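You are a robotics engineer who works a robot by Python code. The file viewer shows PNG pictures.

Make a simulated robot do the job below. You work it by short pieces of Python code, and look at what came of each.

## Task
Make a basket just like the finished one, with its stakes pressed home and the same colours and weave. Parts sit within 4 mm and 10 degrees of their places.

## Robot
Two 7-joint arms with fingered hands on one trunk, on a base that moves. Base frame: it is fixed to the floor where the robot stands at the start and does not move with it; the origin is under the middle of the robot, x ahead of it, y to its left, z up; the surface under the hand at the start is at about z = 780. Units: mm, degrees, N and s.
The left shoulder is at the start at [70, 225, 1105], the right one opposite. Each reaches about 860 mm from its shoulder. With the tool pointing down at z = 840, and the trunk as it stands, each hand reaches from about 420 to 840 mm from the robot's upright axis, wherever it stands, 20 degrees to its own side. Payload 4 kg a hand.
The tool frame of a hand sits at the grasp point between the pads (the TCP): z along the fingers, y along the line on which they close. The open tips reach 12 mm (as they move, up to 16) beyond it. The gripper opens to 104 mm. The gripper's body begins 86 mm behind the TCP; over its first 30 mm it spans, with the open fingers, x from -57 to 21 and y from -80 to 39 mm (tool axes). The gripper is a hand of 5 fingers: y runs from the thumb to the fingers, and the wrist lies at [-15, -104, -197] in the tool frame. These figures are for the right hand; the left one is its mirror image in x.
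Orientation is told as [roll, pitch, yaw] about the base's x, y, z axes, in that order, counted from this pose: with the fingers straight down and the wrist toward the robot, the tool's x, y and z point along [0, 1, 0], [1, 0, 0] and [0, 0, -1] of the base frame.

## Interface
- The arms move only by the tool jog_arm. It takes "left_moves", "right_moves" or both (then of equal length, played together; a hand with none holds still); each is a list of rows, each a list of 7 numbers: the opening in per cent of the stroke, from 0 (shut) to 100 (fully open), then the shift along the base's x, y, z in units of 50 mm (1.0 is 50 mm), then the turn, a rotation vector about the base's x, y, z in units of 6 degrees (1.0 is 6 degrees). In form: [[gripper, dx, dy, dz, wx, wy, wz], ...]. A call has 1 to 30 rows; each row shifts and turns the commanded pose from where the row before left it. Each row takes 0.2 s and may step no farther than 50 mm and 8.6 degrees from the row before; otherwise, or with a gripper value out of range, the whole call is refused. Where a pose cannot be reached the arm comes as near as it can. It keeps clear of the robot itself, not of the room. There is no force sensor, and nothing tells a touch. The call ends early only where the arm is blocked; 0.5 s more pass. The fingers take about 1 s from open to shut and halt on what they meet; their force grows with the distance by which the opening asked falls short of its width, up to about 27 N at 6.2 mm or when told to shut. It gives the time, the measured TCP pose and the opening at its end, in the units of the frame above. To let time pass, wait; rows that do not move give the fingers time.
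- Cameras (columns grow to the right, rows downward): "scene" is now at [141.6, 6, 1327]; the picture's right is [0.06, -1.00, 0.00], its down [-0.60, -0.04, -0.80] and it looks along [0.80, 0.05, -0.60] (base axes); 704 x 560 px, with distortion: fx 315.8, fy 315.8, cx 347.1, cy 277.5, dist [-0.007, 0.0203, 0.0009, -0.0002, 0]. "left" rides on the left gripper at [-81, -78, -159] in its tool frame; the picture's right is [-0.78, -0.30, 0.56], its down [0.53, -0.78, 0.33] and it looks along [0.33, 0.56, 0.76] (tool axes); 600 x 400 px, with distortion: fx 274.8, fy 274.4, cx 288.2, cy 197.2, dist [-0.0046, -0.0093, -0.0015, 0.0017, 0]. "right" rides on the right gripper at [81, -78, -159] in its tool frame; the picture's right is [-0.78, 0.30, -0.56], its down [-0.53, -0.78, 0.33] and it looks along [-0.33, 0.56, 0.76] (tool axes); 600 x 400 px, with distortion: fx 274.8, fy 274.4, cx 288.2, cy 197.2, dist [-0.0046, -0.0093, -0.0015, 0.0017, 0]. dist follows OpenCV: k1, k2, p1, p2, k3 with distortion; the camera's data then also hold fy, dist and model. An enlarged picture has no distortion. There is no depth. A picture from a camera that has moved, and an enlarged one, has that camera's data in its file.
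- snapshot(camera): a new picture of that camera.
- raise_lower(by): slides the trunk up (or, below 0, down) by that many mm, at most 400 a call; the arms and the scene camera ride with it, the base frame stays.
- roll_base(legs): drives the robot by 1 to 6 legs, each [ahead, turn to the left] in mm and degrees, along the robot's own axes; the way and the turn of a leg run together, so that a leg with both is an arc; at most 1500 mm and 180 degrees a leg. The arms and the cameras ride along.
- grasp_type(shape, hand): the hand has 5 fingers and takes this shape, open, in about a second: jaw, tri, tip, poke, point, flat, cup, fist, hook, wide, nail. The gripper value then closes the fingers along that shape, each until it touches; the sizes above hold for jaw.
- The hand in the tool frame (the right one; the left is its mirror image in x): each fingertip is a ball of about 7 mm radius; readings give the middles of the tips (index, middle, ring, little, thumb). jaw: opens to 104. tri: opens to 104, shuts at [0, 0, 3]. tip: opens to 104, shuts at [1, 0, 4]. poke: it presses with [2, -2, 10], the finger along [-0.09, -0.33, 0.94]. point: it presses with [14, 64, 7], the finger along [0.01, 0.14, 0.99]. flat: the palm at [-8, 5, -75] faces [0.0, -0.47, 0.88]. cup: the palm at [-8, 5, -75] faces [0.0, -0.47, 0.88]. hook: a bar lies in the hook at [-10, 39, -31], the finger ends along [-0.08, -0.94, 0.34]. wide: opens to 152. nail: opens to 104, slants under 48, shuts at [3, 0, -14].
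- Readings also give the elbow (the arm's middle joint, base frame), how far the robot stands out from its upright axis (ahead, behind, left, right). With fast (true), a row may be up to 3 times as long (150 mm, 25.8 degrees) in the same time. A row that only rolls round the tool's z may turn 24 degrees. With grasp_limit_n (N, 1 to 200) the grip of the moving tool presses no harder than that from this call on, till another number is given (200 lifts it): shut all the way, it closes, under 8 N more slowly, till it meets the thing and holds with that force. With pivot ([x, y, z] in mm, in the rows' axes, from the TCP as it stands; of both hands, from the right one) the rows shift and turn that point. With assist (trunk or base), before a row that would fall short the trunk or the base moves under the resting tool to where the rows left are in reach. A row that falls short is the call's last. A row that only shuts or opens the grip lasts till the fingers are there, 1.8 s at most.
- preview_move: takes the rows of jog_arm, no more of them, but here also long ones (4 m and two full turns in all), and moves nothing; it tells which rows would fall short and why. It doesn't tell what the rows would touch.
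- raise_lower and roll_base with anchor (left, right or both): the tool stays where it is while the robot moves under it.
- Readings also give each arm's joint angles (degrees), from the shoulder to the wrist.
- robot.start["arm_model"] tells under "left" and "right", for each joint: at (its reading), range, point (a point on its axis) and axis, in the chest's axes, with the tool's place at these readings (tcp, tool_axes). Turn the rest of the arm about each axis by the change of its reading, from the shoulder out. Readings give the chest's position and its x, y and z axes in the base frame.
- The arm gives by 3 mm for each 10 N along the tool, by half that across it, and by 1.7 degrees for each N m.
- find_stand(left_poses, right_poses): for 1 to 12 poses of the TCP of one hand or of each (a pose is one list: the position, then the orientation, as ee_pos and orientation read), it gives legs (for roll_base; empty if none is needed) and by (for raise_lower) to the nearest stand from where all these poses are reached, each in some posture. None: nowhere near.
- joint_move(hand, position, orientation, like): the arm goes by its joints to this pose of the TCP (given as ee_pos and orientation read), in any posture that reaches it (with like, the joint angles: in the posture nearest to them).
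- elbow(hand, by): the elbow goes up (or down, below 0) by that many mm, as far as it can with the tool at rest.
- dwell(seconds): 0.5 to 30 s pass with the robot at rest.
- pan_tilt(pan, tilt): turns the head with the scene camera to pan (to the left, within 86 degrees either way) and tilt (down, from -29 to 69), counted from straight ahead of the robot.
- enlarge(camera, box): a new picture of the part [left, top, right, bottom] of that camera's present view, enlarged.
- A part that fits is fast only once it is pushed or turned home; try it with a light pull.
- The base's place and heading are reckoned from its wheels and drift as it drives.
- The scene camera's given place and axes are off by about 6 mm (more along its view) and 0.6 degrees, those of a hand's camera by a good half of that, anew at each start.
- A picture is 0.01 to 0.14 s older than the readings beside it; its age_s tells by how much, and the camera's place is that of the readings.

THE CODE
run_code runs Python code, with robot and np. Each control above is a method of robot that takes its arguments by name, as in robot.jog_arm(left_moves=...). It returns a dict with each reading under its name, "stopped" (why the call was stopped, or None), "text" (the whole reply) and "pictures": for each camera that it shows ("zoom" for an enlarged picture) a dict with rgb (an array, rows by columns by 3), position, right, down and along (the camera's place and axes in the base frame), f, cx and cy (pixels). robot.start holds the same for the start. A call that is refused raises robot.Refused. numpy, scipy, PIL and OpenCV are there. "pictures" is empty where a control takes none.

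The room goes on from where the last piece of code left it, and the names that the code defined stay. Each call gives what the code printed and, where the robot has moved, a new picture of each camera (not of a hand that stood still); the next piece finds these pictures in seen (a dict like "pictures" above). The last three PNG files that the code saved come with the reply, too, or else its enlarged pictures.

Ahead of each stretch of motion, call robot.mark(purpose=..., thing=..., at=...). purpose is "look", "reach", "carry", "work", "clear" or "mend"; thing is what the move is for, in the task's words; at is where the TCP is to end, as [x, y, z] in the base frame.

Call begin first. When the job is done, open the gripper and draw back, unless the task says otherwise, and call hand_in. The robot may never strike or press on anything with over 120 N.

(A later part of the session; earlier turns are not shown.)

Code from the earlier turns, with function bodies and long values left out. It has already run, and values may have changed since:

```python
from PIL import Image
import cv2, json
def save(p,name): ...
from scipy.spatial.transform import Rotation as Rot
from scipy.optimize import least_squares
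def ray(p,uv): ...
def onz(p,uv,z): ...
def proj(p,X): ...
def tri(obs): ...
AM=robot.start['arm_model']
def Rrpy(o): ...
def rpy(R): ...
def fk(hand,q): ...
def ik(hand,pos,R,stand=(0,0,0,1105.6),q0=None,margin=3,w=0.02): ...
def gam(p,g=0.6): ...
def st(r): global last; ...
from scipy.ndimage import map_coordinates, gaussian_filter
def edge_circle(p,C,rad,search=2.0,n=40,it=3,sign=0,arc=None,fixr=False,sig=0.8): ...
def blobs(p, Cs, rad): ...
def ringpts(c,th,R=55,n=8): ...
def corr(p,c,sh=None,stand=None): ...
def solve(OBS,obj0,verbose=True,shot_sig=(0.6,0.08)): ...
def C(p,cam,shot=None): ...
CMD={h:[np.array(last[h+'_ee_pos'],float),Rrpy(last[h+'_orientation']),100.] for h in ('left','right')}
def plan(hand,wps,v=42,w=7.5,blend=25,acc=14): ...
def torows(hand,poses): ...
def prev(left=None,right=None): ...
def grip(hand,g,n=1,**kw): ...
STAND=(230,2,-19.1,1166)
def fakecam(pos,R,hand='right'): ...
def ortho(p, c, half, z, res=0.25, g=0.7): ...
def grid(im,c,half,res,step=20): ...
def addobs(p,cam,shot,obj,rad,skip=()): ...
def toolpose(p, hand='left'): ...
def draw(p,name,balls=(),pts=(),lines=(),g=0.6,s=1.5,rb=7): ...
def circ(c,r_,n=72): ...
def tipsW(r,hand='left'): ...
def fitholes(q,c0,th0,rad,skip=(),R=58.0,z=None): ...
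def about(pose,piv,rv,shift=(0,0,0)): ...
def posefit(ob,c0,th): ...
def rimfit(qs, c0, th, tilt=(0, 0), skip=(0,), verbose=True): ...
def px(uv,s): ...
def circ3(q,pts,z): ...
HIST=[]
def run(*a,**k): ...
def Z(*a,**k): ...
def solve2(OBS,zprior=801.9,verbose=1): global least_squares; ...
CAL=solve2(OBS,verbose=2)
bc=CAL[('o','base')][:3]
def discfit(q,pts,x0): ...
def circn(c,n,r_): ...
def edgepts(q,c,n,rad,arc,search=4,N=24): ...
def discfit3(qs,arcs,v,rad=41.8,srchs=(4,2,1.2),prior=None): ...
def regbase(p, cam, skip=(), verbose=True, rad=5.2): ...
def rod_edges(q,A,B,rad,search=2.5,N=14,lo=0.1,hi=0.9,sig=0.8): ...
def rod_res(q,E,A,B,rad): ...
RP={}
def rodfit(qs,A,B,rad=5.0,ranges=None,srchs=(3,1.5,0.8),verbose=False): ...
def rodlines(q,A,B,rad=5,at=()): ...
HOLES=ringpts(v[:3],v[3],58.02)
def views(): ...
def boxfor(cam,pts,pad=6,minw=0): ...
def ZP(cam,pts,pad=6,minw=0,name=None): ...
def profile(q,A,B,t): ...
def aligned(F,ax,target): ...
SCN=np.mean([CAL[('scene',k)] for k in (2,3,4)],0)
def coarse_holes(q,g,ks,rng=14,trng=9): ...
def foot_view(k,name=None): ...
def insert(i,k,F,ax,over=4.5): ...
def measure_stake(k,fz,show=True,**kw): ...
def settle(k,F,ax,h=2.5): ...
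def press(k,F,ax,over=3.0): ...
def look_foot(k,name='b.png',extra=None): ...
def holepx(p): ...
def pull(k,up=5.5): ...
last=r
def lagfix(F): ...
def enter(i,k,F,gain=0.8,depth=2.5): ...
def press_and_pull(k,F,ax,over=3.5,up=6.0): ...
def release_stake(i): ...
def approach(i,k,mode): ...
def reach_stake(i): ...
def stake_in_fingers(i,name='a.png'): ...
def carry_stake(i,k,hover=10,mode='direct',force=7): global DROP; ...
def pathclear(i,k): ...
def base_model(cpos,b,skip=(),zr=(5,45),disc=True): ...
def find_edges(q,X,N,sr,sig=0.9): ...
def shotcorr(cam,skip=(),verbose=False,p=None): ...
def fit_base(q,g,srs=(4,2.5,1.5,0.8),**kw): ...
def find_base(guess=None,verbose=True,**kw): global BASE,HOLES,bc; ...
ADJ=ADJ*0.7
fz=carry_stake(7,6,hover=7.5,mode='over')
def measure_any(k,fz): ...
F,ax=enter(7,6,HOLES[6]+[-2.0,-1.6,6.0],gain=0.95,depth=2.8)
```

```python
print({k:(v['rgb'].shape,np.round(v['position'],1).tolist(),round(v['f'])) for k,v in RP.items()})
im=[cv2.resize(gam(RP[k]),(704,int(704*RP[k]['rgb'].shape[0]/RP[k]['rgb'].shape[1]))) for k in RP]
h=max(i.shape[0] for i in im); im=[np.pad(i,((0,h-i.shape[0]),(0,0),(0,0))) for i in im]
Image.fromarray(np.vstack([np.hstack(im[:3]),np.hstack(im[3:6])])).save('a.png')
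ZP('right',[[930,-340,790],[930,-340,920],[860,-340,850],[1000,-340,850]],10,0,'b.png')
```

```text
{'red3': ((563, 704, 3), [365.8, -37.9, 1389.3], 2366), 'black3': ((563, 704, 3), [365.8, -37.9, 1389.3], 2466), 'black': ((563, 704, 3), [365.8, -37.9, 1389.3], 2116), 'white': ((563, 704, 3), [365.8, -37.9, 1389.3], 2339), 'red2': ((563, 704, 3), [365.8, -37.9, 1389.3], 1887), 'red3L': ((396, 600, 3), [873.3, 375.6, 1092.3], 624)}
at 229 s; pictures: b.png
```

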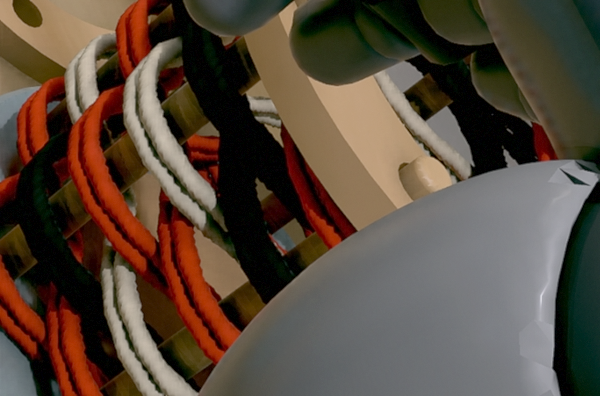

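View a.png

```text
The path a.png is not an absolute path, it should start with `/`. Maybe you meant /a.png?
```

```python
Image.fromarray(np.vstack([np.hstack(im[:3]),np.hstack(im[3:6])])).save('c.png')
print(STAND, CAL)
```

```text
(230, 2, -19.1, 1166) {'scene': array([ 0.25,  1.38, -3.02, -0.58,  0.  ,  0.12]), 'left': array([1.12, 1.07, 4.24, 0.  , 0.03, 0.31]), 'right': array([-0.38, -1.24, -2.73, -0.26,  0.  ,  0.09]), ('left', 0): array([-0.11, -0.12, -0.12, -0.01,  0.04, -0.02]), ('left', 1): array([ 0.24,  0.02, -0.02,  0.  , -0.03,  0.01]), ('left', 2): array([ 0.16,  0.64, -0.18,  0.03, -0.02,  0.  ]), ('left', 3): array([-0.57,  0.07,  0.33,  0.  ,  0.02, -0.  ]), ('left', 4): array([ 0.07, -0.04, -0.1 ,  0.  ,  0.  , -0.  ]), ('right', 0): array([ 0.09,  0.22, -0.72,  0.03,  0.04,  0.04]), ('right', 1): array([-0.11,  0.04,  0.37,  0.03, -0.01, -0.02]), ('right', 2): array([ 0.31, -0.29, -0.01, -0.06, -0.02,  0.02]), ('right', 3): array([ 0.12, -0.22, -0.17, -0.03, -0.  , -0.11]), ('right', 4): array([-0.33, -0.12,  0.28,  0.02,  0.01,  0.01]), ('scene', 0): array([ 0.03, -0.08, -0.15, -0.01,  0.  , -0.03]), ('scene', 1): array([-0.11, -0.06,  0.12, -0.01,  0.  ,  0.02]), ('scene', 2): array([ 0.09, -0.07, -0.08,  0.01,  0.  , -0.  ]), ('scene', 3): array([0.  , 0.11, 0.08, 0.  , 0.  , 0.  ]), ('scene', 4): array([-0.01,  0.07,  0.02,  0.01, -0.  ,  0.  ]), ('st', 0): array([2.75, 2.08, 0.28]), ('st', 1): array([0.38, 0.24, 0.25]), ('o', 'base'): array([ 680.7 , -192.5 ,  801.92,  -13.15,   58.05]), ('o', 'rim'): array([964.23,  68.51, 797.95,  -0.14,  58.07]), ('o', 'model'): array([ 930.1 , -340.16,  916.98,  -12.98,   58.01])}
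at 229 s; pictures: none, as the robot has not moved
```

```python
Image.fromarray(np.hstack([gam(RP['red3']),gam(RP['white'])])).save('a.png')
Image.fromarray(np.hstack([gam(RP['black']),gam(RP['red2'])])).save('b.png')
Image.fromarray(gam(RP['red3L'])).save('c.png')
```

```text
at 229 s; pictures: a.png, b.png, c.png
```

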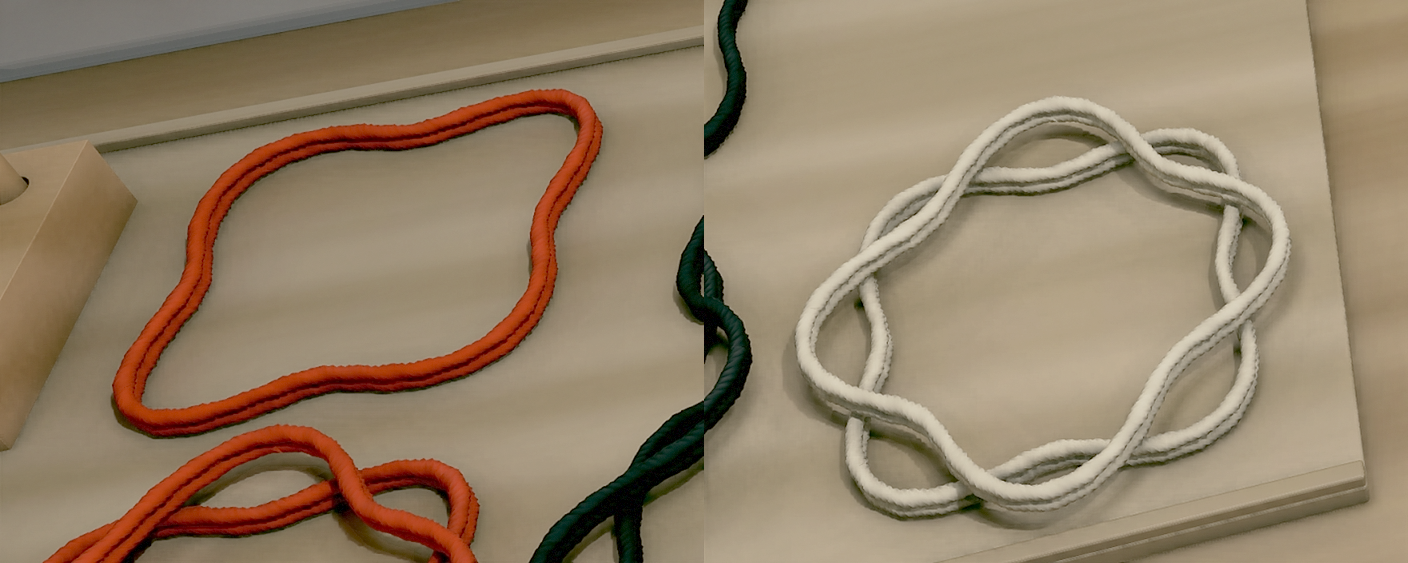

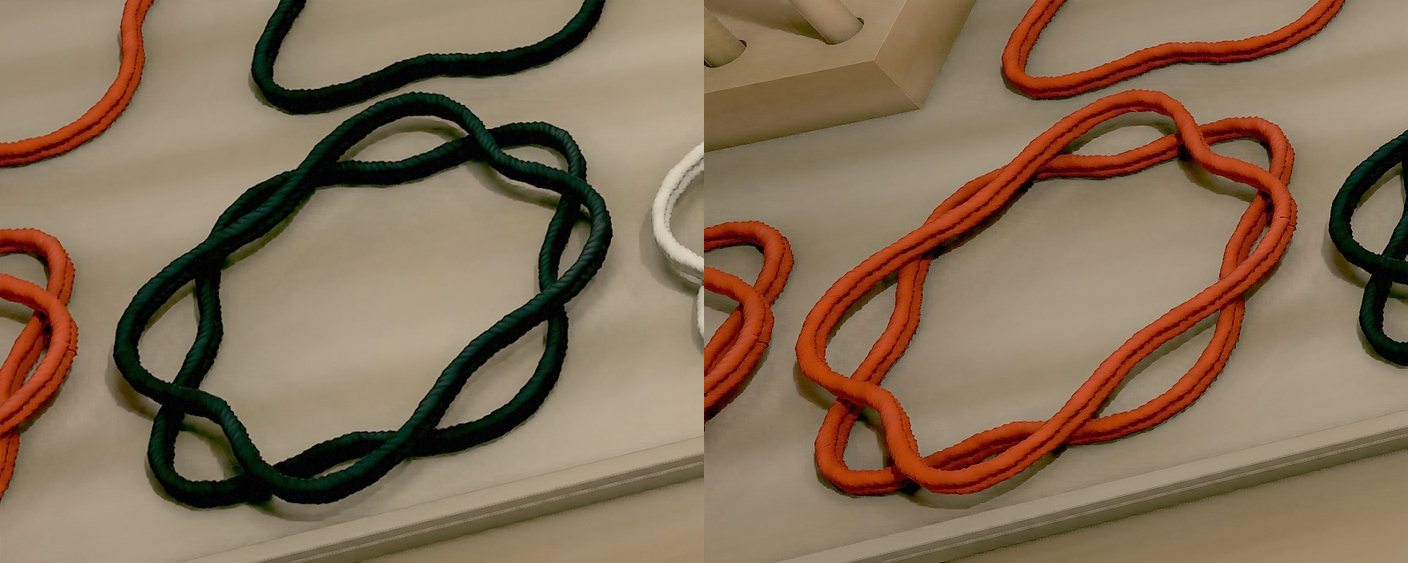

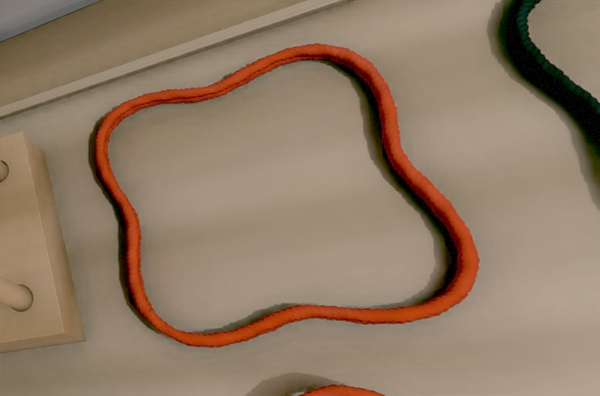

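```python
SHP=np.array([58.,9.,2.4,2.5,0.])   # R0, amplitude, cord radius, half spacing, second harmonic
def ring_R(v): return Rot.from_rotvec(np.radians([v[3],v[4],0])).as_matrix()@Rot.from_euler('z',v[5],degrees=True).as_matrix()
def ring_line(v,n=96,shp=None,dz=0,dn=0):
    s=SHP if shp is None else shp; t=np.linspace(0,2*np.pi,n,endpoint=False); r=s[0]+s[1]*np.cos(4*t)+s[4]*np.cos(8*t); dr=-4*s[1]*np.sin(4*t)-8*s[4]*np.sin(8*t)
    u=np.stack([np.cos(t),np.sin(t),0*t],1); w=np.stack([-np.sin(t),np.cos(t),0*t],1); T=dr[:,None]*u+r[:,None]*w; T/=np.linalg.norm(T,axis=1)[:,None]
    R=ring_R(v); return (r[:,None]*u+[0,0,dz]+dn*np.cross(T,[0,0,1]))@R.T+v[:3],T@R.T,R[:,2]
def ring_sil(v,cpos,n=96,shp=None):
    s=SHP if shp is None else shp; P,T,z=ring_line(v,n,s); d=P-cpos; d/=np.linalg.norm(d,axis=1)[:,None]; m=np.cross(T,d); sn=np.linalg.norm(m,axis=1); m/=sn[:,None]
    o=s[2]*m+s[3]*np.sign(m@z)[:,None]*z
    return np.vstack([P+o,P-o]),np.vstack([m,-m]),np.r_[sn,sn]
def colscore(rgb,col):
    x=rgb.astype(float)+2; R_,G_,B_=x[...,0],x[...,1],x[...,2]
    if col=='red': return np.clip((np.log(R_/(G_+3))-0.75)/0.7,0,1)
    if col=='black': return np.clip((np.log(G_/R_)+0.12)/0.25,0,1)*np.clip((75-x.max(2))/25,0,1)
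    return np.clip((np.log(B_/R_)+0.42)/0.2,0,1)*np.clip((np.log(R_/B_)+0.0)/0.06,0,1)*np.clip((G_-60)/30,0,1)
for k,c in (('red3','red'),('white','white'),('black','black')):
    print(k,RP[k]['rgb'][[92,100,275],[560,360,360]].tolist())
Image.fromarray((np.hstack([colscore(RP[k]['rgb'],c) for k,c in (('red2','red'),('white','white'))])*255).astype(np.uint8)).save('a.png')
Image.fromarray((np.hstack([colscore(RP[k]['rgb'],c) for k,c in (('black3','black'),('black','black'))])*255).astype(np.uint8)).save('b.png')
```

```text
red3 [[133, 31, 10], [51, 42, 23], [115, 99, 75]]
white [[149, 129, 96], [187, 173, 145], [134, 114, 82]]
black [[121, 103, 75], [0, 1, 0], [121, 104, 77]]
at 229 s; pictures: a.png, b.png
```

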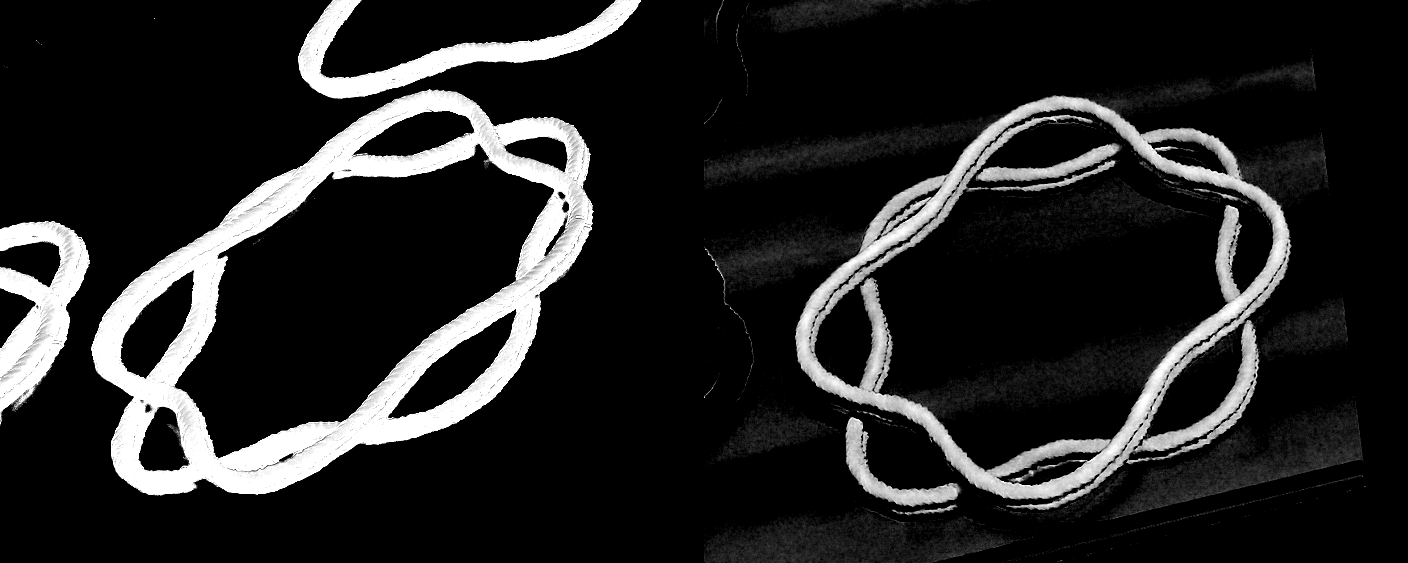

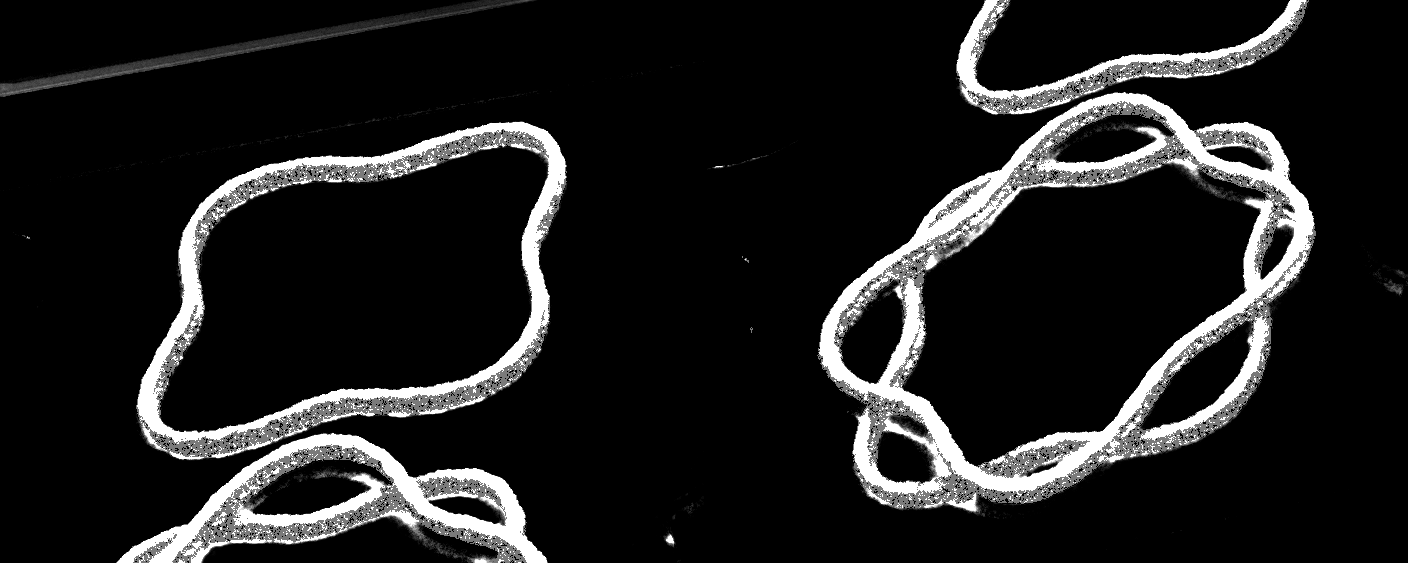

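```python
def colscore(rgb,col):
    x=gaussian_filter(rgb.astype(float),(0.7,0.7,0))+2; R_,G_,B_=x[...,0],x[...,1],x[...,2]
    if col=='red': return np.clip((np.log(R_/(G_+3))-0.45)/0.9,0,1)
    if col=='black': return np.clip((6.0-np.sqrt(R_+B_*0.5))/3.5,0,1)
    return np.clip((np.sqrt(np.minimum(B_,R_*0.9))-8.5)/4,0,1)
def ring_edges(q,S,v,sr,col,shp=None,n=96,mask=None):
    X,M,sn=ring_sil(v,q['position'],n,shp); s=np.linspace(-sr,sr,31); h,w=S.shape
    uv=proj(q,(X[:,None]+M[:,None]*s[None,:,None]).reshape(-1,3)).reshape(len(X),-1,2)
    ok=((uv[...,0]>1)&(uv[...,0]<w-2)&(uv[...,1]>1)&(uv[...,1]<h-2)).all(1)&(sn>0.4)
    val=map_coordinates(S,[uv[...,1],uv[...,0]],order=1,mode='nearest'); g=-gaussian_filter(np.gradient(val,axis=1),(0,0.7))/(s[1]-s[0])
    j=g[:,1:-1].argmax(1)+1; ii=np.arange(len(X)); den=g[ii,j-1]-2*g[ii,j]+g[ii,j+1]; off=np.where(den<-1e-9,0.5*(g[ii,j-1]-g[ii,j+1])/np.minimum(den,-1e-9),0).clip(-1,1)
    ok&=(j>1)&(j<29)&(g[ii,j]>{'red':0.25,'black':0.25,'white':0.12}[col])
    if col=='white': ok&=M[:,2]>-0.25
    if mask is not None: ok&=mask(X)
    E=X+M*(s[j]+off*(s[1]-s[0]))[:,None]; d=E-q['position']; d/=np.linalg.norm(d,axis=1)[:,None]; Mn=M-d*(M*d).sum(1)[:,None]
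    return E,Mn,ok
def ringfit(qs,v0,col,free=(0,1,5),srs=(3,2,1.2,0.8),fitshape=False,prior=None,masks=None):
    v=np.array(v0,float); free=list(free); shp=SHP.copy(); Ss=[colscore(q['rgb'],col) for q in qs]; v00=v.copy()
    for sr in srs:
        Es=[ring_edges(q,S,v,sr,col,shp,mask=None if masks is None else masks[i]) for i,(q,S) in enumerate(zip(qs,Ss))]
        def f(x):
            w=v.copy(); w[free]=x[:len(free)]; s=x[len(free):] if fitshape else shp; out=[]
            for q,(E,M,ok) in zip(qs,Es):
                X=ring_sil(w,q['position'],96,s)[0]; out.append(((X-E)*M).sum(1)[ok])
            if prior is not None: out.append(0.25*(w-v00)/np.array(prior))
            return np.concatenate(out)
        so=least_squares(f,np.r_[v[free],shp if fitshape else []],loss='cauchy',f_scale=max(0.25,sr/5)); v[free]=so.x[:len(free)]
        if fitshape: shp=so.x[len(free):]
    res=np.abs(so.fun); return v,(res<0.5).sum(),np.median(res).round(2),shp
def ringcoarse(q,v0,col,rng=10,arng=8,step=1.5):
    S=gaussian_filter(colscore(q['rgb'],col),2); D=np.array([(x,y,0) for x in np.arange(-rng,rng+.1,step) for y in np.arange(-rng,rng+.1,step)]); best=(-1,)
    for a in np.arange(-arng,arng+.1,2.):
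        v=np.array(v0,float); v[5]+=a; P=ring_line(v,64,dz=3)[0]; uv=proj(q,(D[:,None]+P).reshape(-1,3)); sc=map_coordinates(S,uv.T[::-1],order=1).reshape(len(D),-1).mean(1); j=sc.argmax()
        if sc[j]>best[0]: v[:3]+=D[j]; best=(sc[j],v)
    return best[1]
def ringdraw(q,vs,name=None,s=1.0,extra=(),balls=()):
    return draw(q,name,pts=[],lines=[l for v in vs for l in np.split(ring_sil(v,q['position'])[0],2)]+list(extra),s=s,balls=balls)
qa=corr(RP['red3'],CAL['scene'],SCN); qb=C(RP['red3L'],'left')
v=ringcoarse(qa,[957,378,793,0,0,45],'red'); print(v)
o=ringfit([qa],v,'red',fitshape=True,srs=(3,2,1.2,1,1)); print(o)
o=ringfit([qa,qb],o[0],'red',free=range(6),fitshape=True,srs=(3,2,1.2,1,1)); print(o)
ob=ringfit([qb],o[0],'red',fitshape=True,srs=(3,2,1.2,1,1)); print(ob)
qc=corr(RP['black3'],CAL['scene'],SCN); oc=ringfit([qc],ringcoarse(qc,[957,226,793,0,0,45],'black'),'black',fitshape=True,srs=(3,2,1.2,1,1)); print(oc)
SHP=o[3]; ringdraw(qa,[o[0]],'a.png',1.5); ringdraw(qb,[ob[0]],'b.png',1.5)
```

```text
[960.5 377.  793.    0.    0.   45. ]
(array([963.2 , 379.26, 793.  ,   0.  ,   0.  ,  44.85]), np.int64(191), np.float64(0.11), array([57.98,  9.26,  2.34,  2.12,  0.01]))
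(array([963.27, 378.05, 794.23,  -0.38,  -1.37,  44.3 ]), np.int64(244), np.float64(0.24), array([57.8 ,  9.14,  2.44,  1.92, -0.  ]))
(array([963.5 , 377.81, 794.23,  -0.38,  -1.37,  44.76]), np.int64(165), np.float64(0.24), array([57.69,  9.22,  2.32,  1.99, -0.  ]))
(array([958.94, 227.6 , 793.  ,   0.  ,   0.  ,  44.87]), np.int64(187), np.float64(0.13), array([58.01,  9.26,  2.01,  2.62,  0.  ]))
at 229 s; pictures: a.png, b.png
```

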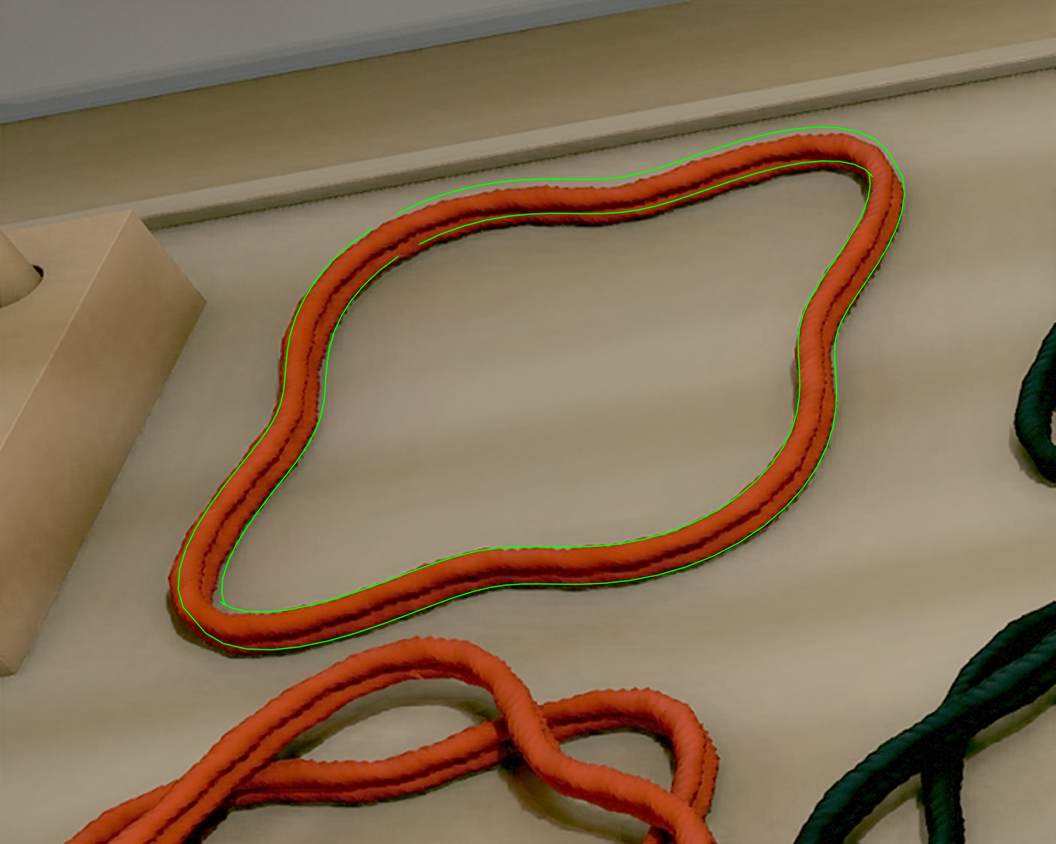

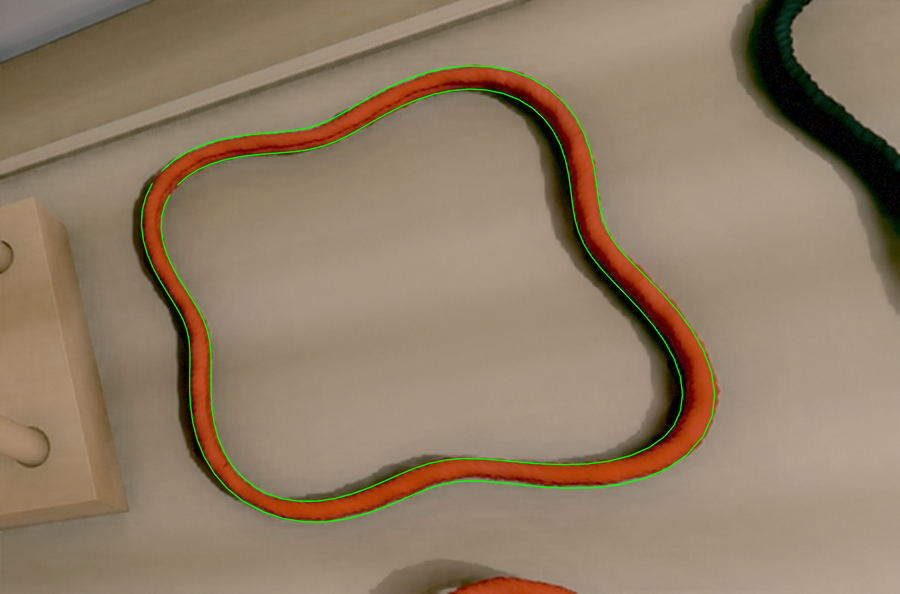

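```python
SHP=np.array([58.,9.25,2.25,2.3,0.])
RG={}
def sq(k): return corr(RP[k],CAL['scene'],SCN)
for name,k,col,v0 in [('red_s','red3','red',[963,379,793,0,0,45]),('black_s','black3','black',[959,227,793,0,0,45]),('white_t','white','white',[816,74,803,0,0,0]),('white_b','white','white',[816,74,793,0,0,45]),('black_t','black','black',[816,227,803,0,0,0]),('black_b','black','black',[816,227,793,0,0,45]),('red1_t','red2','red',[816,380,803,0,0,0]),('red1_b','red2','red',[816,380,793,0,0,45])]:
    q=sq(k); o=ringfit([q],ringcoarse(q,v0,col),col); RG[name]=o[0]; print(name,o[:3])
Image.fromarray(np.hstack([ringdraw(sq('white'),[RG['white_t'],RG['white_b']]),ringdraw(sq('red2'),[RG['red1_t'],RG['red1_b']])])).save('a.png')
print(len(HIST),set(h.get('left_shape') for h in HIST))
for h in HIST:
    if h.get('left_shape')=='wide': print(h['time'],h['left_width'],h['left_fingertips'])
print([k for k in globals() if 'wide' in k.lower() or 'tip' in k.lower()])
```

```text
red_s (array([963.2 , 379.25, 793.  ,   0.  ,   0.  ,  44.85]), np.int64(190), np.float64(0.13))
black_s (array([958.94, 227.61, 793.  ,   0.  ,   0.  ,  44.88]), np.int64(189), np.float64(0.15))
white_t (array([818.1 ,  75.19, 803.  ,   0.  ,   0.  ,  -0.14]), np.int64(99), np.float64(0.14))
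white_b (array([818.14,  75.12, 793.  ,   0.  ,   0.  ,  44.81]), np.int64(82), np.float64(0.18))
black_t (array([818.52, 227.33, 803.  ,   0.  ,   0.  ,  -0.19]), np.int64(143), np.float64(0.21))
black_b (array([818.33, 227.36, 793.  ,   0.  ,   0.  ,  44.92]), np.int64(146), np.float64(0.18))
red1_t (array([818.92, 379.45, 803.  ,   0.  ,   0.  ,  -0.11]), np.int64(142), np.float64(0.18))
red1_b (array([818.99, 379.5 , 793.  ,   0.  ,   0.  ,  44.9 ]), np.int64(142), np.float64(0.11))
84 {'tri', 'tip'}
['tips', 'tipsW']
at 229 s; pictures: a.png
```

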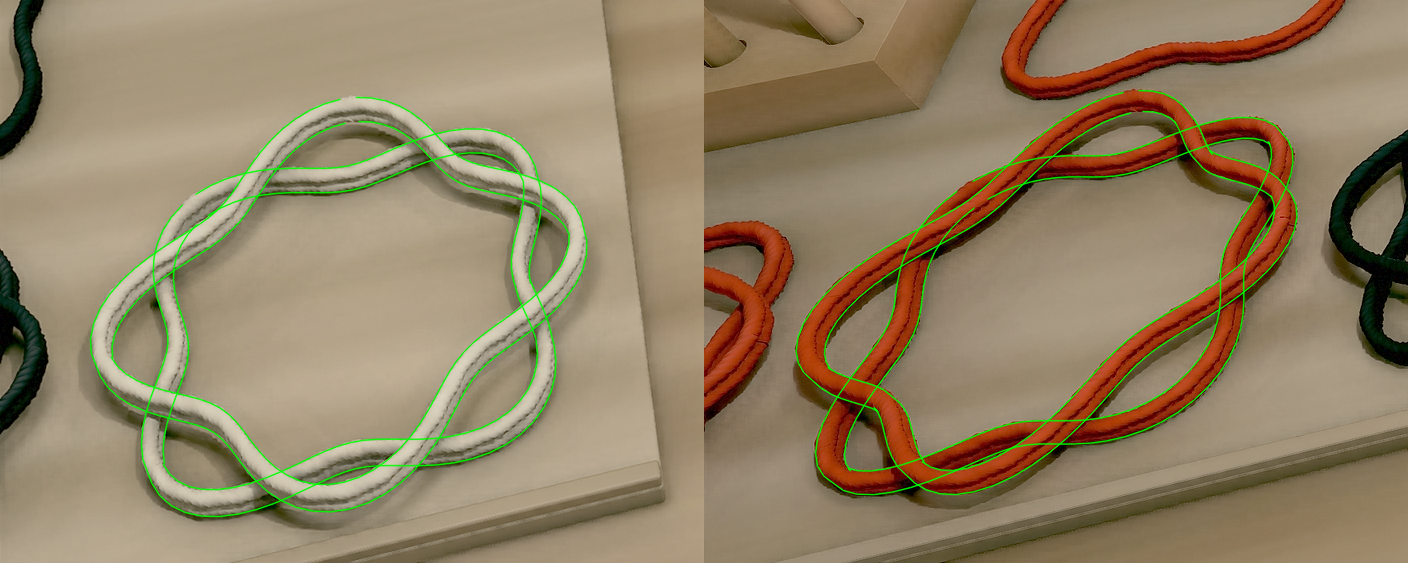

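```python
RG['red2_t']=np.array([819.3,531.6,803,0,0,-0.13]); RG['red2_b']=np.array([819.3,531.6,793,0,0,44.87])
def crop(q,pts,pad=40,s=4):
    uv=proj(q,np.array(pts,float)); x0,y0=(uv.min(0)-pad).astype(int).clip(0); x1,y1=(uv.max(0)+pad).astype(int); r=dict(q); r['rgb']=q['rgb'][y0:y1,x0:x1]; r['cx']=q['cx']-x0; r['cy']=q['cy']-y0; return r
q=crop(sq('white'),[[742,-8,790],[742,20,790]]); a=draw(q,None,lines=[np.array([[x,-8,z],[x,40,z]]) for x,z in ((740,780),(740,788),(740,793),(745,793))],s=4)
q=crop(sq('red3'),[[1034,360,790],[1034,400,790]]); b=draw(q,None,lines=[np.array([[x,360,z],[x,380,z]]) for x,z in ((1031,788),(1031,793),(1036,793))],s=4)
Image.fromarray(a).save('a.png'); Image.fromarray(b).save('b.png')
q0=np.array(last['left_joint angles']); print(AM['left']['range'])
def feas(c,yaw,z,xc=-26.5,pitch=0,stand=None):
    R=Rrpy([0,pitch,yaw]); p=np.r_[c[:2],z]-xc*R[:,0]; best=None
    for qq in (q0,np.array([38.,63,-16,60,45,-61,21]),np.array([30.,40,-10,90,0,-60,0])):
        q,e,pts=ik('left',p,R,stand or STAND,qq,w=0.01)
        if best is None or e<best[1]-0.05: best=(q,e,pts)
        if e<0.3: break
    return best
for n,v in RG.items():
    ys=[-45,45] if n.endswith('_t') else [-90,0,90]
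    print(n,[(y,round(feas(v,y,v[2]+2)[1],1),feas(v,y,v[2]+2)[0].round(0).astype(int).tolist()) for y in ys])
for y in (-114.8,-69.8,-24.8,20.2):
    print(y,[(round(feas(bc,y,z)[1],1),feas(bc,y,z)[0].round(0).astype(int).tolist()) for z in (935,880)])
```

```text
[[-66.0, 170.0], [-23.0, 147.0], [-147.0, 147.0], [2.0, 144.0], [-164.0, 164.0], [-115.0, 115.0], [-172.0, 172.0]]
red_s [(-90, np.float64(52.8), [67, 44, -35, 7, 84, -82, -116]), (0, np.float64(0.0), [42, 69, -53, 63, 72, -39, 13]), (90, np.float64(0.0), [52, 49, -50, 56, 30, -96, 109])]
black_s [(-90, np.float64(18.7), [69, 33, -38, 7, 84, -82, -106]), (0, np.float64(0.0), [45, 61, -55, 79, 47, -50, 43]), (90, np.float64(0.0), [54, 34, -49, 58, 24, -108, 118])]
white_t [(-45, np.float64(0.0), [46, 62, -62, 101, 60, -45, 14]), (45, np.float64(0.0), [41, 40, -57, 107, 20, -112, 109])]
white_b [(-90, np.float64(0.0), [40, 45, -39, 79, 87, -71, -58]), (0, np.float64(0.0), [36, 55, -55, 112, 24, -76, 72]), (90, np.float64(0.0), [71, 33, -93, 86, 65, -112, 164])]
black_t [(-45, np.float64(0.0), [42, 81, -65, 96, 91, -33, -18]), (45, np.float64(0.0), [35, 67, -56, 114, 30, -93, 108])]
black_b [(-90, np.float64(0.0), [28, 55, -23, 73, 94, -79, -76]), (0, np.float64(0.0), [42, 81, -70, 112, 34, -49, 73]), (90, np.float64(0.0), [56, 55, -75, 99, 51, -112, 150])]
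red1_t [(-45, np.float64(0.0), [0, 49, 26, 77, 73, -78, -53]), (45, np.float64(0.0), [48, 89, -78, 108, 38, -65, 105])]
red1_b [(-90, np.float64(0.0), [30, 60, -16, 50, 96, -91, -99]), (0, np.float64(0.0), [-11, 40, 32, 98, 41, -69, 1]), (90, np.float64(0.0), [39, 73, -60, 98, 47, -99, 134])]
red2_t [(-45, np.float64(0.0), [17, 65, 8, 35, 92, -78, -83]), (45, np.float64(0.0), [53, 97, -88, 89, 48, -42, 87])]
red2_b [(-90, np.float64(29.0), [56, 60, -37, 7, 93, -95, -130]), (0, np.float64(0.0), [-8, 48, 43, 71, 55, -66, -26]), (90, np.float64(0.0), [46, 86, -74, 84, 54, -77, 120])]
-114.8 [(np.float64(0.0), [63, 11, -54, 80, 80, -83, -39]), (np.float64(0.0), [58, 11, -56, 78, 78, -78, -43])]
-69.8 [(np.float64(0.0), [63, 21, -63, 102, 55, -75, 20]), (np.float64(0.0), [59, 21, -67, 100, 51, -69, 19])]
-24.8 [(np.float64(0.0), [59, 12, -63, 109, 27, -104, 65]), (np.float64(0.0), [53, 13, -66, 107, 21, -98, 65])]
20.2 [(np.float64(0.0), [88, 3, -93, 97, 59, -112, 130]), (np.float64(0.0), [78, 3, -93, 96, 49, -112, 128])]
at 229 s; pictures: a.png, b.png
```

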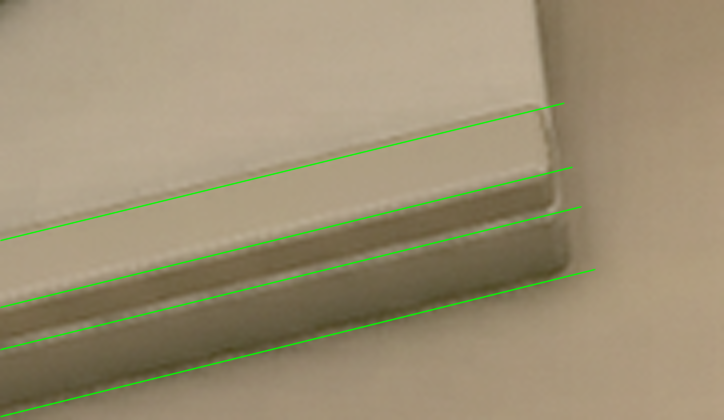

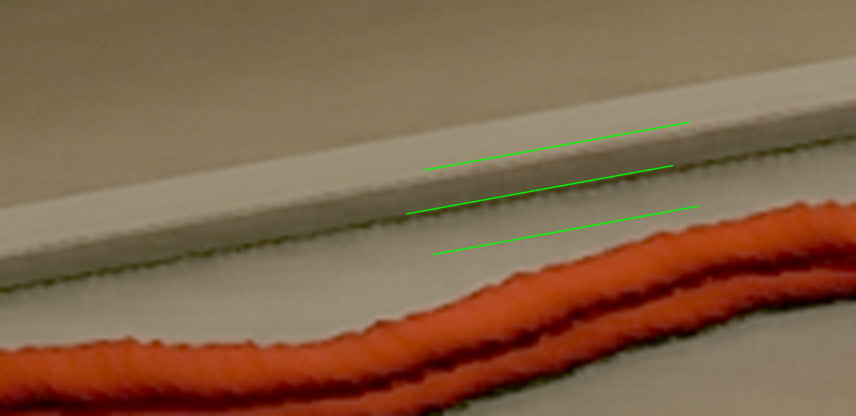

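```python
XC=-26.5
def ring_grasp_pose(v,yaw_near,pitch=0):
    yaw=v[5]+45+90*round((yaw_near-v[5]-45)/90); R=Rrpy([0,pitch,yaw]); return np.r_[v[:2],0]-XC*np.r_[R[:2,0],0],R,yaw
G,R,yaw=ring_grasp_pose(RG['red1_t'],-45); print(G,yaw)
p=CMD['left'][0]
w=plan('left',[(np.r_[p[:2],950],None,26,22),(np.r_[p[:2]+[15,45],965],None,26,48),(G+[-15,-60,915],R,26,48),(G+[0,0,860],R,26,30)],blend=18)
prev(w); prev(w+[(G+[0,0,804],R,26)])
```

```text
[837.7  398.16   0.  ] -45.11096835950846
21 rows; every row is in reach
left fingertips at the last pose, as now bent (base frame): [[844.0, 390.0, 855.0], [843.0, 405.0, 918.0], [854.0, 418.0, 925.0], [861.0, 428.0, 930.0], [830.0, 405.0, 856.0]]
22 rows; every row is in reach
left fingertips at the last pose, as now bent (base frame): [[844.0, 390.0, 799.0], [843.0, 405.0, 862.0], [854.0, 418.0, 869.0], [861.0, 428.0, 874.0], [830.0, 405.0, 800.0]]
at 229 s; pictures: scene
```

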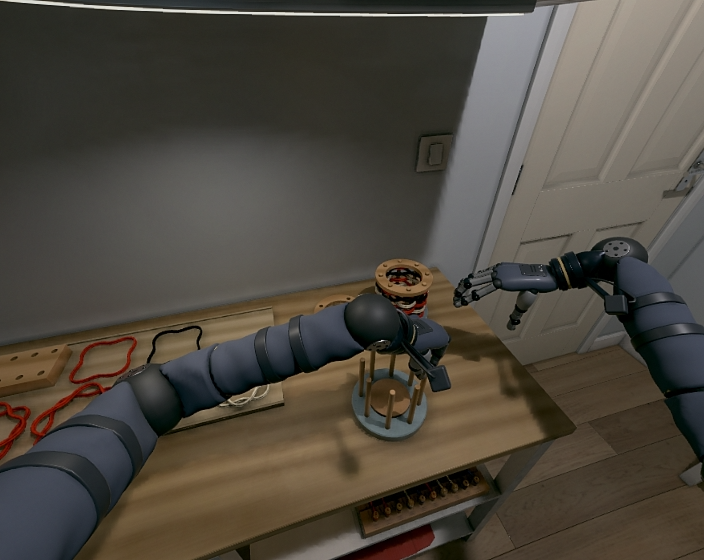

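```python
release_stake(7)
robot.mark(purpose='reach',thing='red ring, row 1',at=(G+[0,0,804]).tolist())
run(w,grasp_limit_n=200)
r=robot.grasp_type(shape='wide',hand='left'); CMD['left'][2]=100; last=r; HIST.append(r); print(r['left_width'],r['left_fingertips'])
r=run(plan('left',[(G+[0,0,824],R,79,18)])); print(r['left_width'],r['left_fingertips'])
q=find_base()
ZP('left',ring_line(RG['red1_t'],24)[0],14,0,'a.png')
ZP('right',circ(bc,70,16),2,0,'b.png')
```

```text
left t 235.0 rows 21 cmd [837.7  398.16 860.  ] [  0.     0.   -45.11] err [ 1.8  -0.06 -2.2 ] [-0.28  0.28  0.21] w 27.5 q [33.4, 92.2, -56.1, 81.1, 128.9, -42.2, -57.1] elb [486.4, 499.4, 1171.7] chest z 1166.8
147.9 [[-4.8, 78.9, -12.0], [10.8, 77.3, -10.1], [30.2, 75.4, -11.6], [47.1, 69.0, -27.9], [1.1, -82.9, -13.6]]
left t 237.2 rows 4 cmd [837.7  398.16 824.  ] [  0.     0.   -45.11] err [ 1.8  -0.86 -1.3 ] [-0.21  0.21  0.31] w 123.7 q [31.5, 89.2, -57.8, 78.7, 130.7, -39.1, -60.8] elb [493.8, 497.2, 1154.4] chest z 1166.8
123.7 [[-5.9, 67.1, -2.1], [10.6, 67.8, -1.4], [27.7, 67.6, -4.7], [43.0, 63.9, -25.0], [0.0, -69.0, -3.5]]
base [ 684.32 -214.25  -24.84] inliers (np.int64(111), 126, np.float64(0.108)) moved [  3.62 -21.75 -11.69]
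at 237 s; pictures: scene, left, a.png, b.png
```

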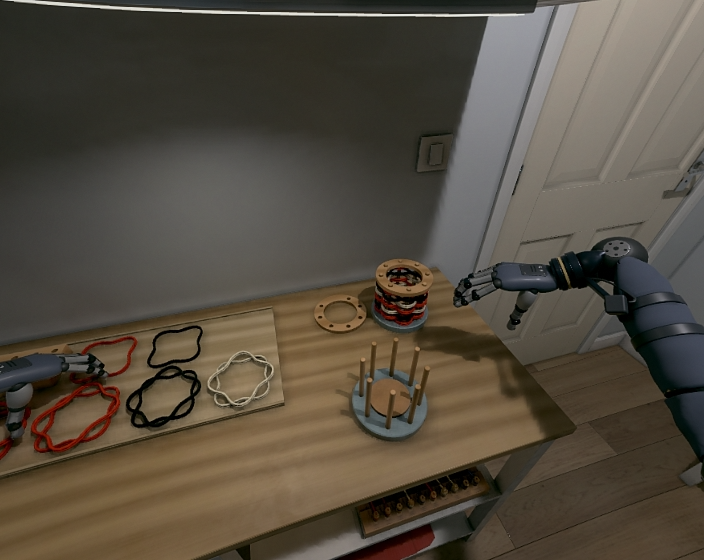

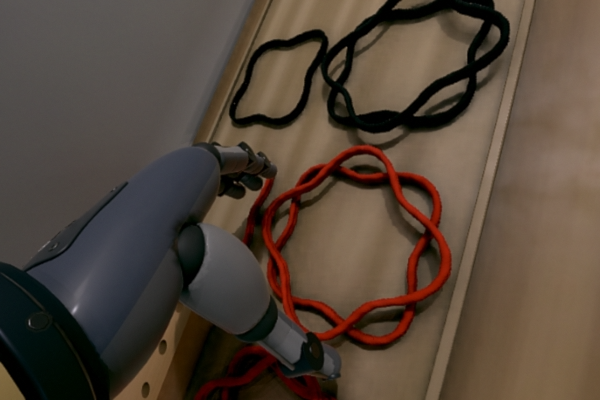

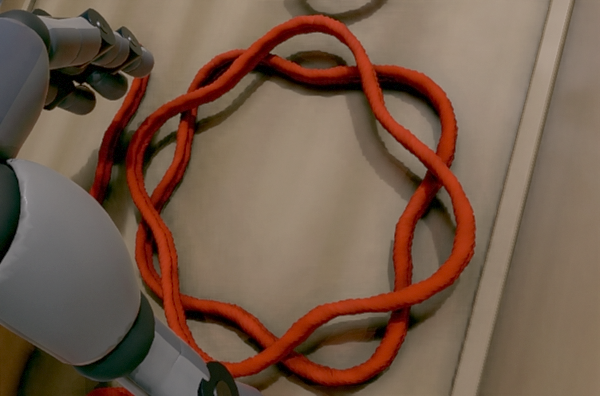

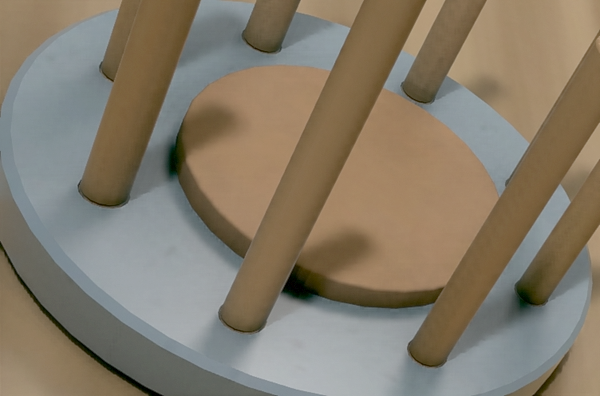

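```python
ims=[]
for k in range(8):
    p=ZP('scene',[HOLES[k]-[0,0,3],HOLES[k]+[0,0,8]],4,24); ims.append(cv2.resize(gam(p),(330,264)))
Image.fromarray(np.vstack([np.hstack(ims[:4]),np.hstack(ims[4:])])).save('a.png')
def ring_in_tool(v0,col,name=None,free=(0,1,2,3,4,5),coarse=True):
    p=ZP('left',ring_line(v0,24)[0],14); q=C(p,'left'); tp,tR=toolpose(p)
    v=ringcoarse(q,v0,col,6,4) if coarse else v0
    o3=ringfit([q],v,col); o=ringfit([q],o3[0],col,free=free,srs=(2,1.2,0.8,0.8))
    for t in (o3,o): print('world',t[0],t[1:3],'tool',tR.T@(t[0][:3]-tp))
    print('tcp',tp,rpy(tR))
    if name: ringdraw(q,[o[0]],name,1.5,balls=[tp+tR@t for t in np.array(last['left_fingertips'])[[0,1,4]]])
    return o3[0],o[0],tp,tR
o=ring_in_tool(RG['red1_t'],'red','b.png')
q=corr(ZP('scene',np.vstack([ring_line(RG['red1_t'],24)[0],tipsW(last)]),6),CAL['scene'],SCN); print(ringfit([q],RG['red1_t'],'red')[:3]); ringdraw(q,[RG['red1_t']],'c.png',1.5,balls=tipsW(last))
```

```text
world [819.29 378.49 803.     0.     0.    -0.15] (np.int64(112), np.float64(0.24)) tool [-27.18  -1.53  19.83]
world [818.96 378.62 804.66  -0.58   0.45  -0.13] (np.int64(131), np.float64(0.2)) tool [-27.32  -1.85  18.17]
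tcp [839.61 396.82 822.63] [ -0.43  -0.02 -44.75]
(array([818.89, 379.47, 803.  ,   0.  ,   0.  ,  -0.11]), np.int64(133), np.float64(0.19))
at 237 s; pictures: a.png, b.png, c.png
```

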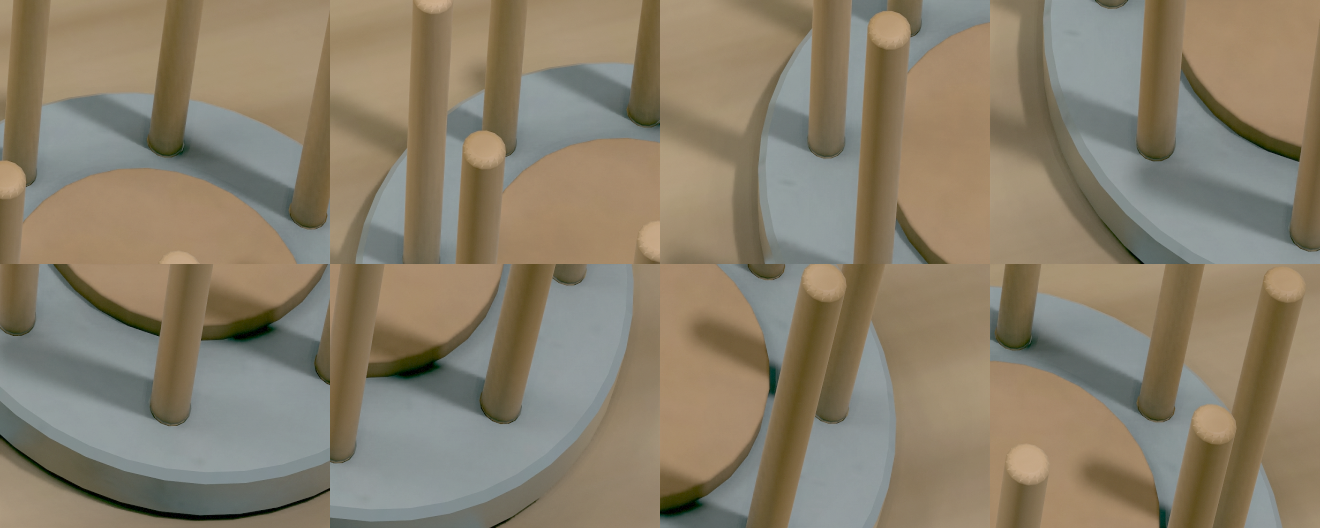

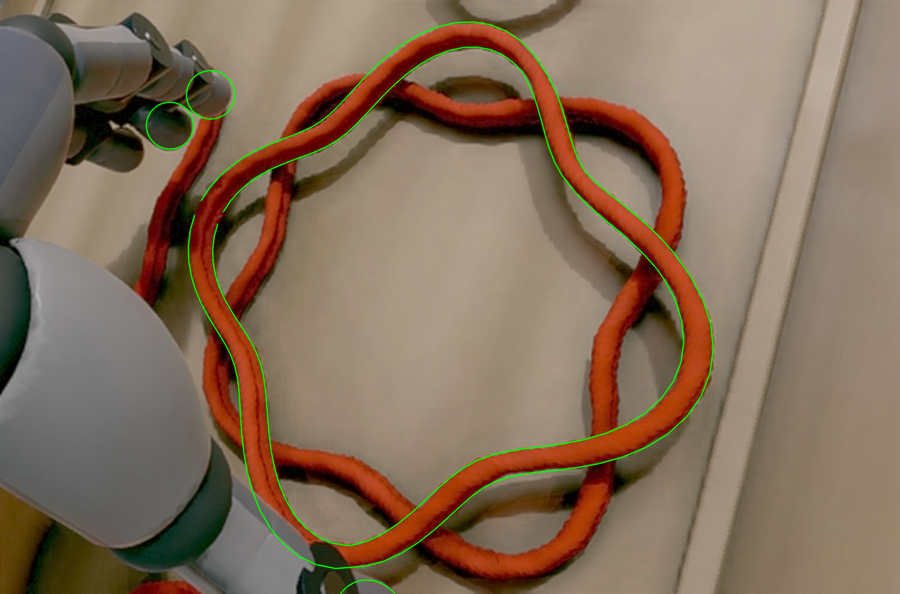

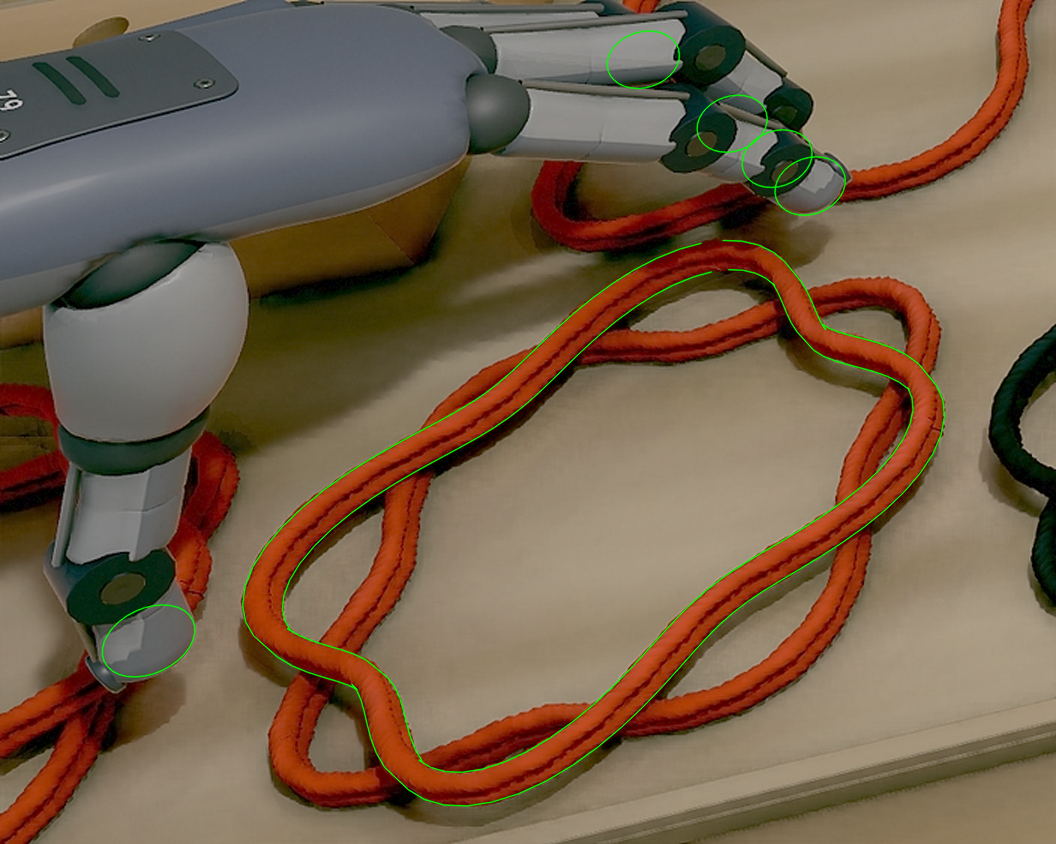

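```python
R=CMD['left'][1]; p=CMD['left'][0]+[-1.8,1.1,0]; Gd=np.r_[p[:2],806.0]
r=run([(np.r_[p[:2],z],R,79) for z in (818,811,807,806)]); print(r['left_fingertips'])
r=run([(Gd,R,70.5)],grasp_limit_n=10); print(r['left_width'],r['left_fingertips']); print(tipsW(r))
o=ring_in_tool(RG['red1_t'],'red','b.png',coarse=False)
q=corr(ZP('scene',np.vstack([ring_line(RG['red1_t'],24)[0],tipsW(last)]),6),CAL['scene'],SCN); print(ringfit([q],RG['red1_t'],'red')[:3]); draw(q,'c.png',s=1.5)
```

```text
left t 238.4 rows 4 cmd [835.9  399.26 806.  ] [  0.     0.   -45.11] err [ 1.    0.34 -1.5 ] [-0.14  0.28  0.31] w 120.3 q [30.2, 87.8, -58.6, 77.1, 132.6, -37.9, -63.5] elb [499.0, 494.8, 1143.4] chest z 1166.8
[[-5.4, 65.9, -1.2], [10.6, 67.8, -1.4], [27.0, 66.6, -3.8], [43.0, 63.9, -25.0], [-0.2, -68.2, -2.9]]
left t 239.5 rows 1 cmd [835.9  399.26 806.  ] [  0.     0.   -45.11] err [ 0.9  -0.56 -0.2 ] [-0.21  0.21  0.31] w 109.2 q [30.2, 88.0, -58.6, 77.2, 132.9, -37.8, -63.8] elb [499.5, 495.2, 1150.4] chest z 1166.8
109.2 [[-5.7, 62.9, 0.8], [11.7, 61.5, 2.6], [26.5, 59.2, 1.0], [42.4, 56.0, -19.1], [-0.2, -60.5, 1.5]]
[[877.41 350.33 805.03]
 [888.67 363.66 803.14]
 [897.48 375.79 804.66]
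 [906.48 389.4  824.68]
 [793.72 441.18 804.3 ]]
world [820.38 379.29 803.     0.     0.    -0.1 ] (np.int64(113), np.float64(0.25)) tool [-27.92   3.11   1.83]
world [820.46 379.45 803.22  -0.83   0.24  -0.08] (np.int64(115), np.float64(0.19)) tool [-27.74   3.05   1.61]
tcp [837.82 401.32 804.64] [ -0.39   0.01 -44.72]
(array([819.84, 378.53, 803.  ,   0.  ,   0.  ,  -0.19]), np.int64(125), np.float64(0.17))
at 240 s; pictures: scene, left, b.png, c.png
```

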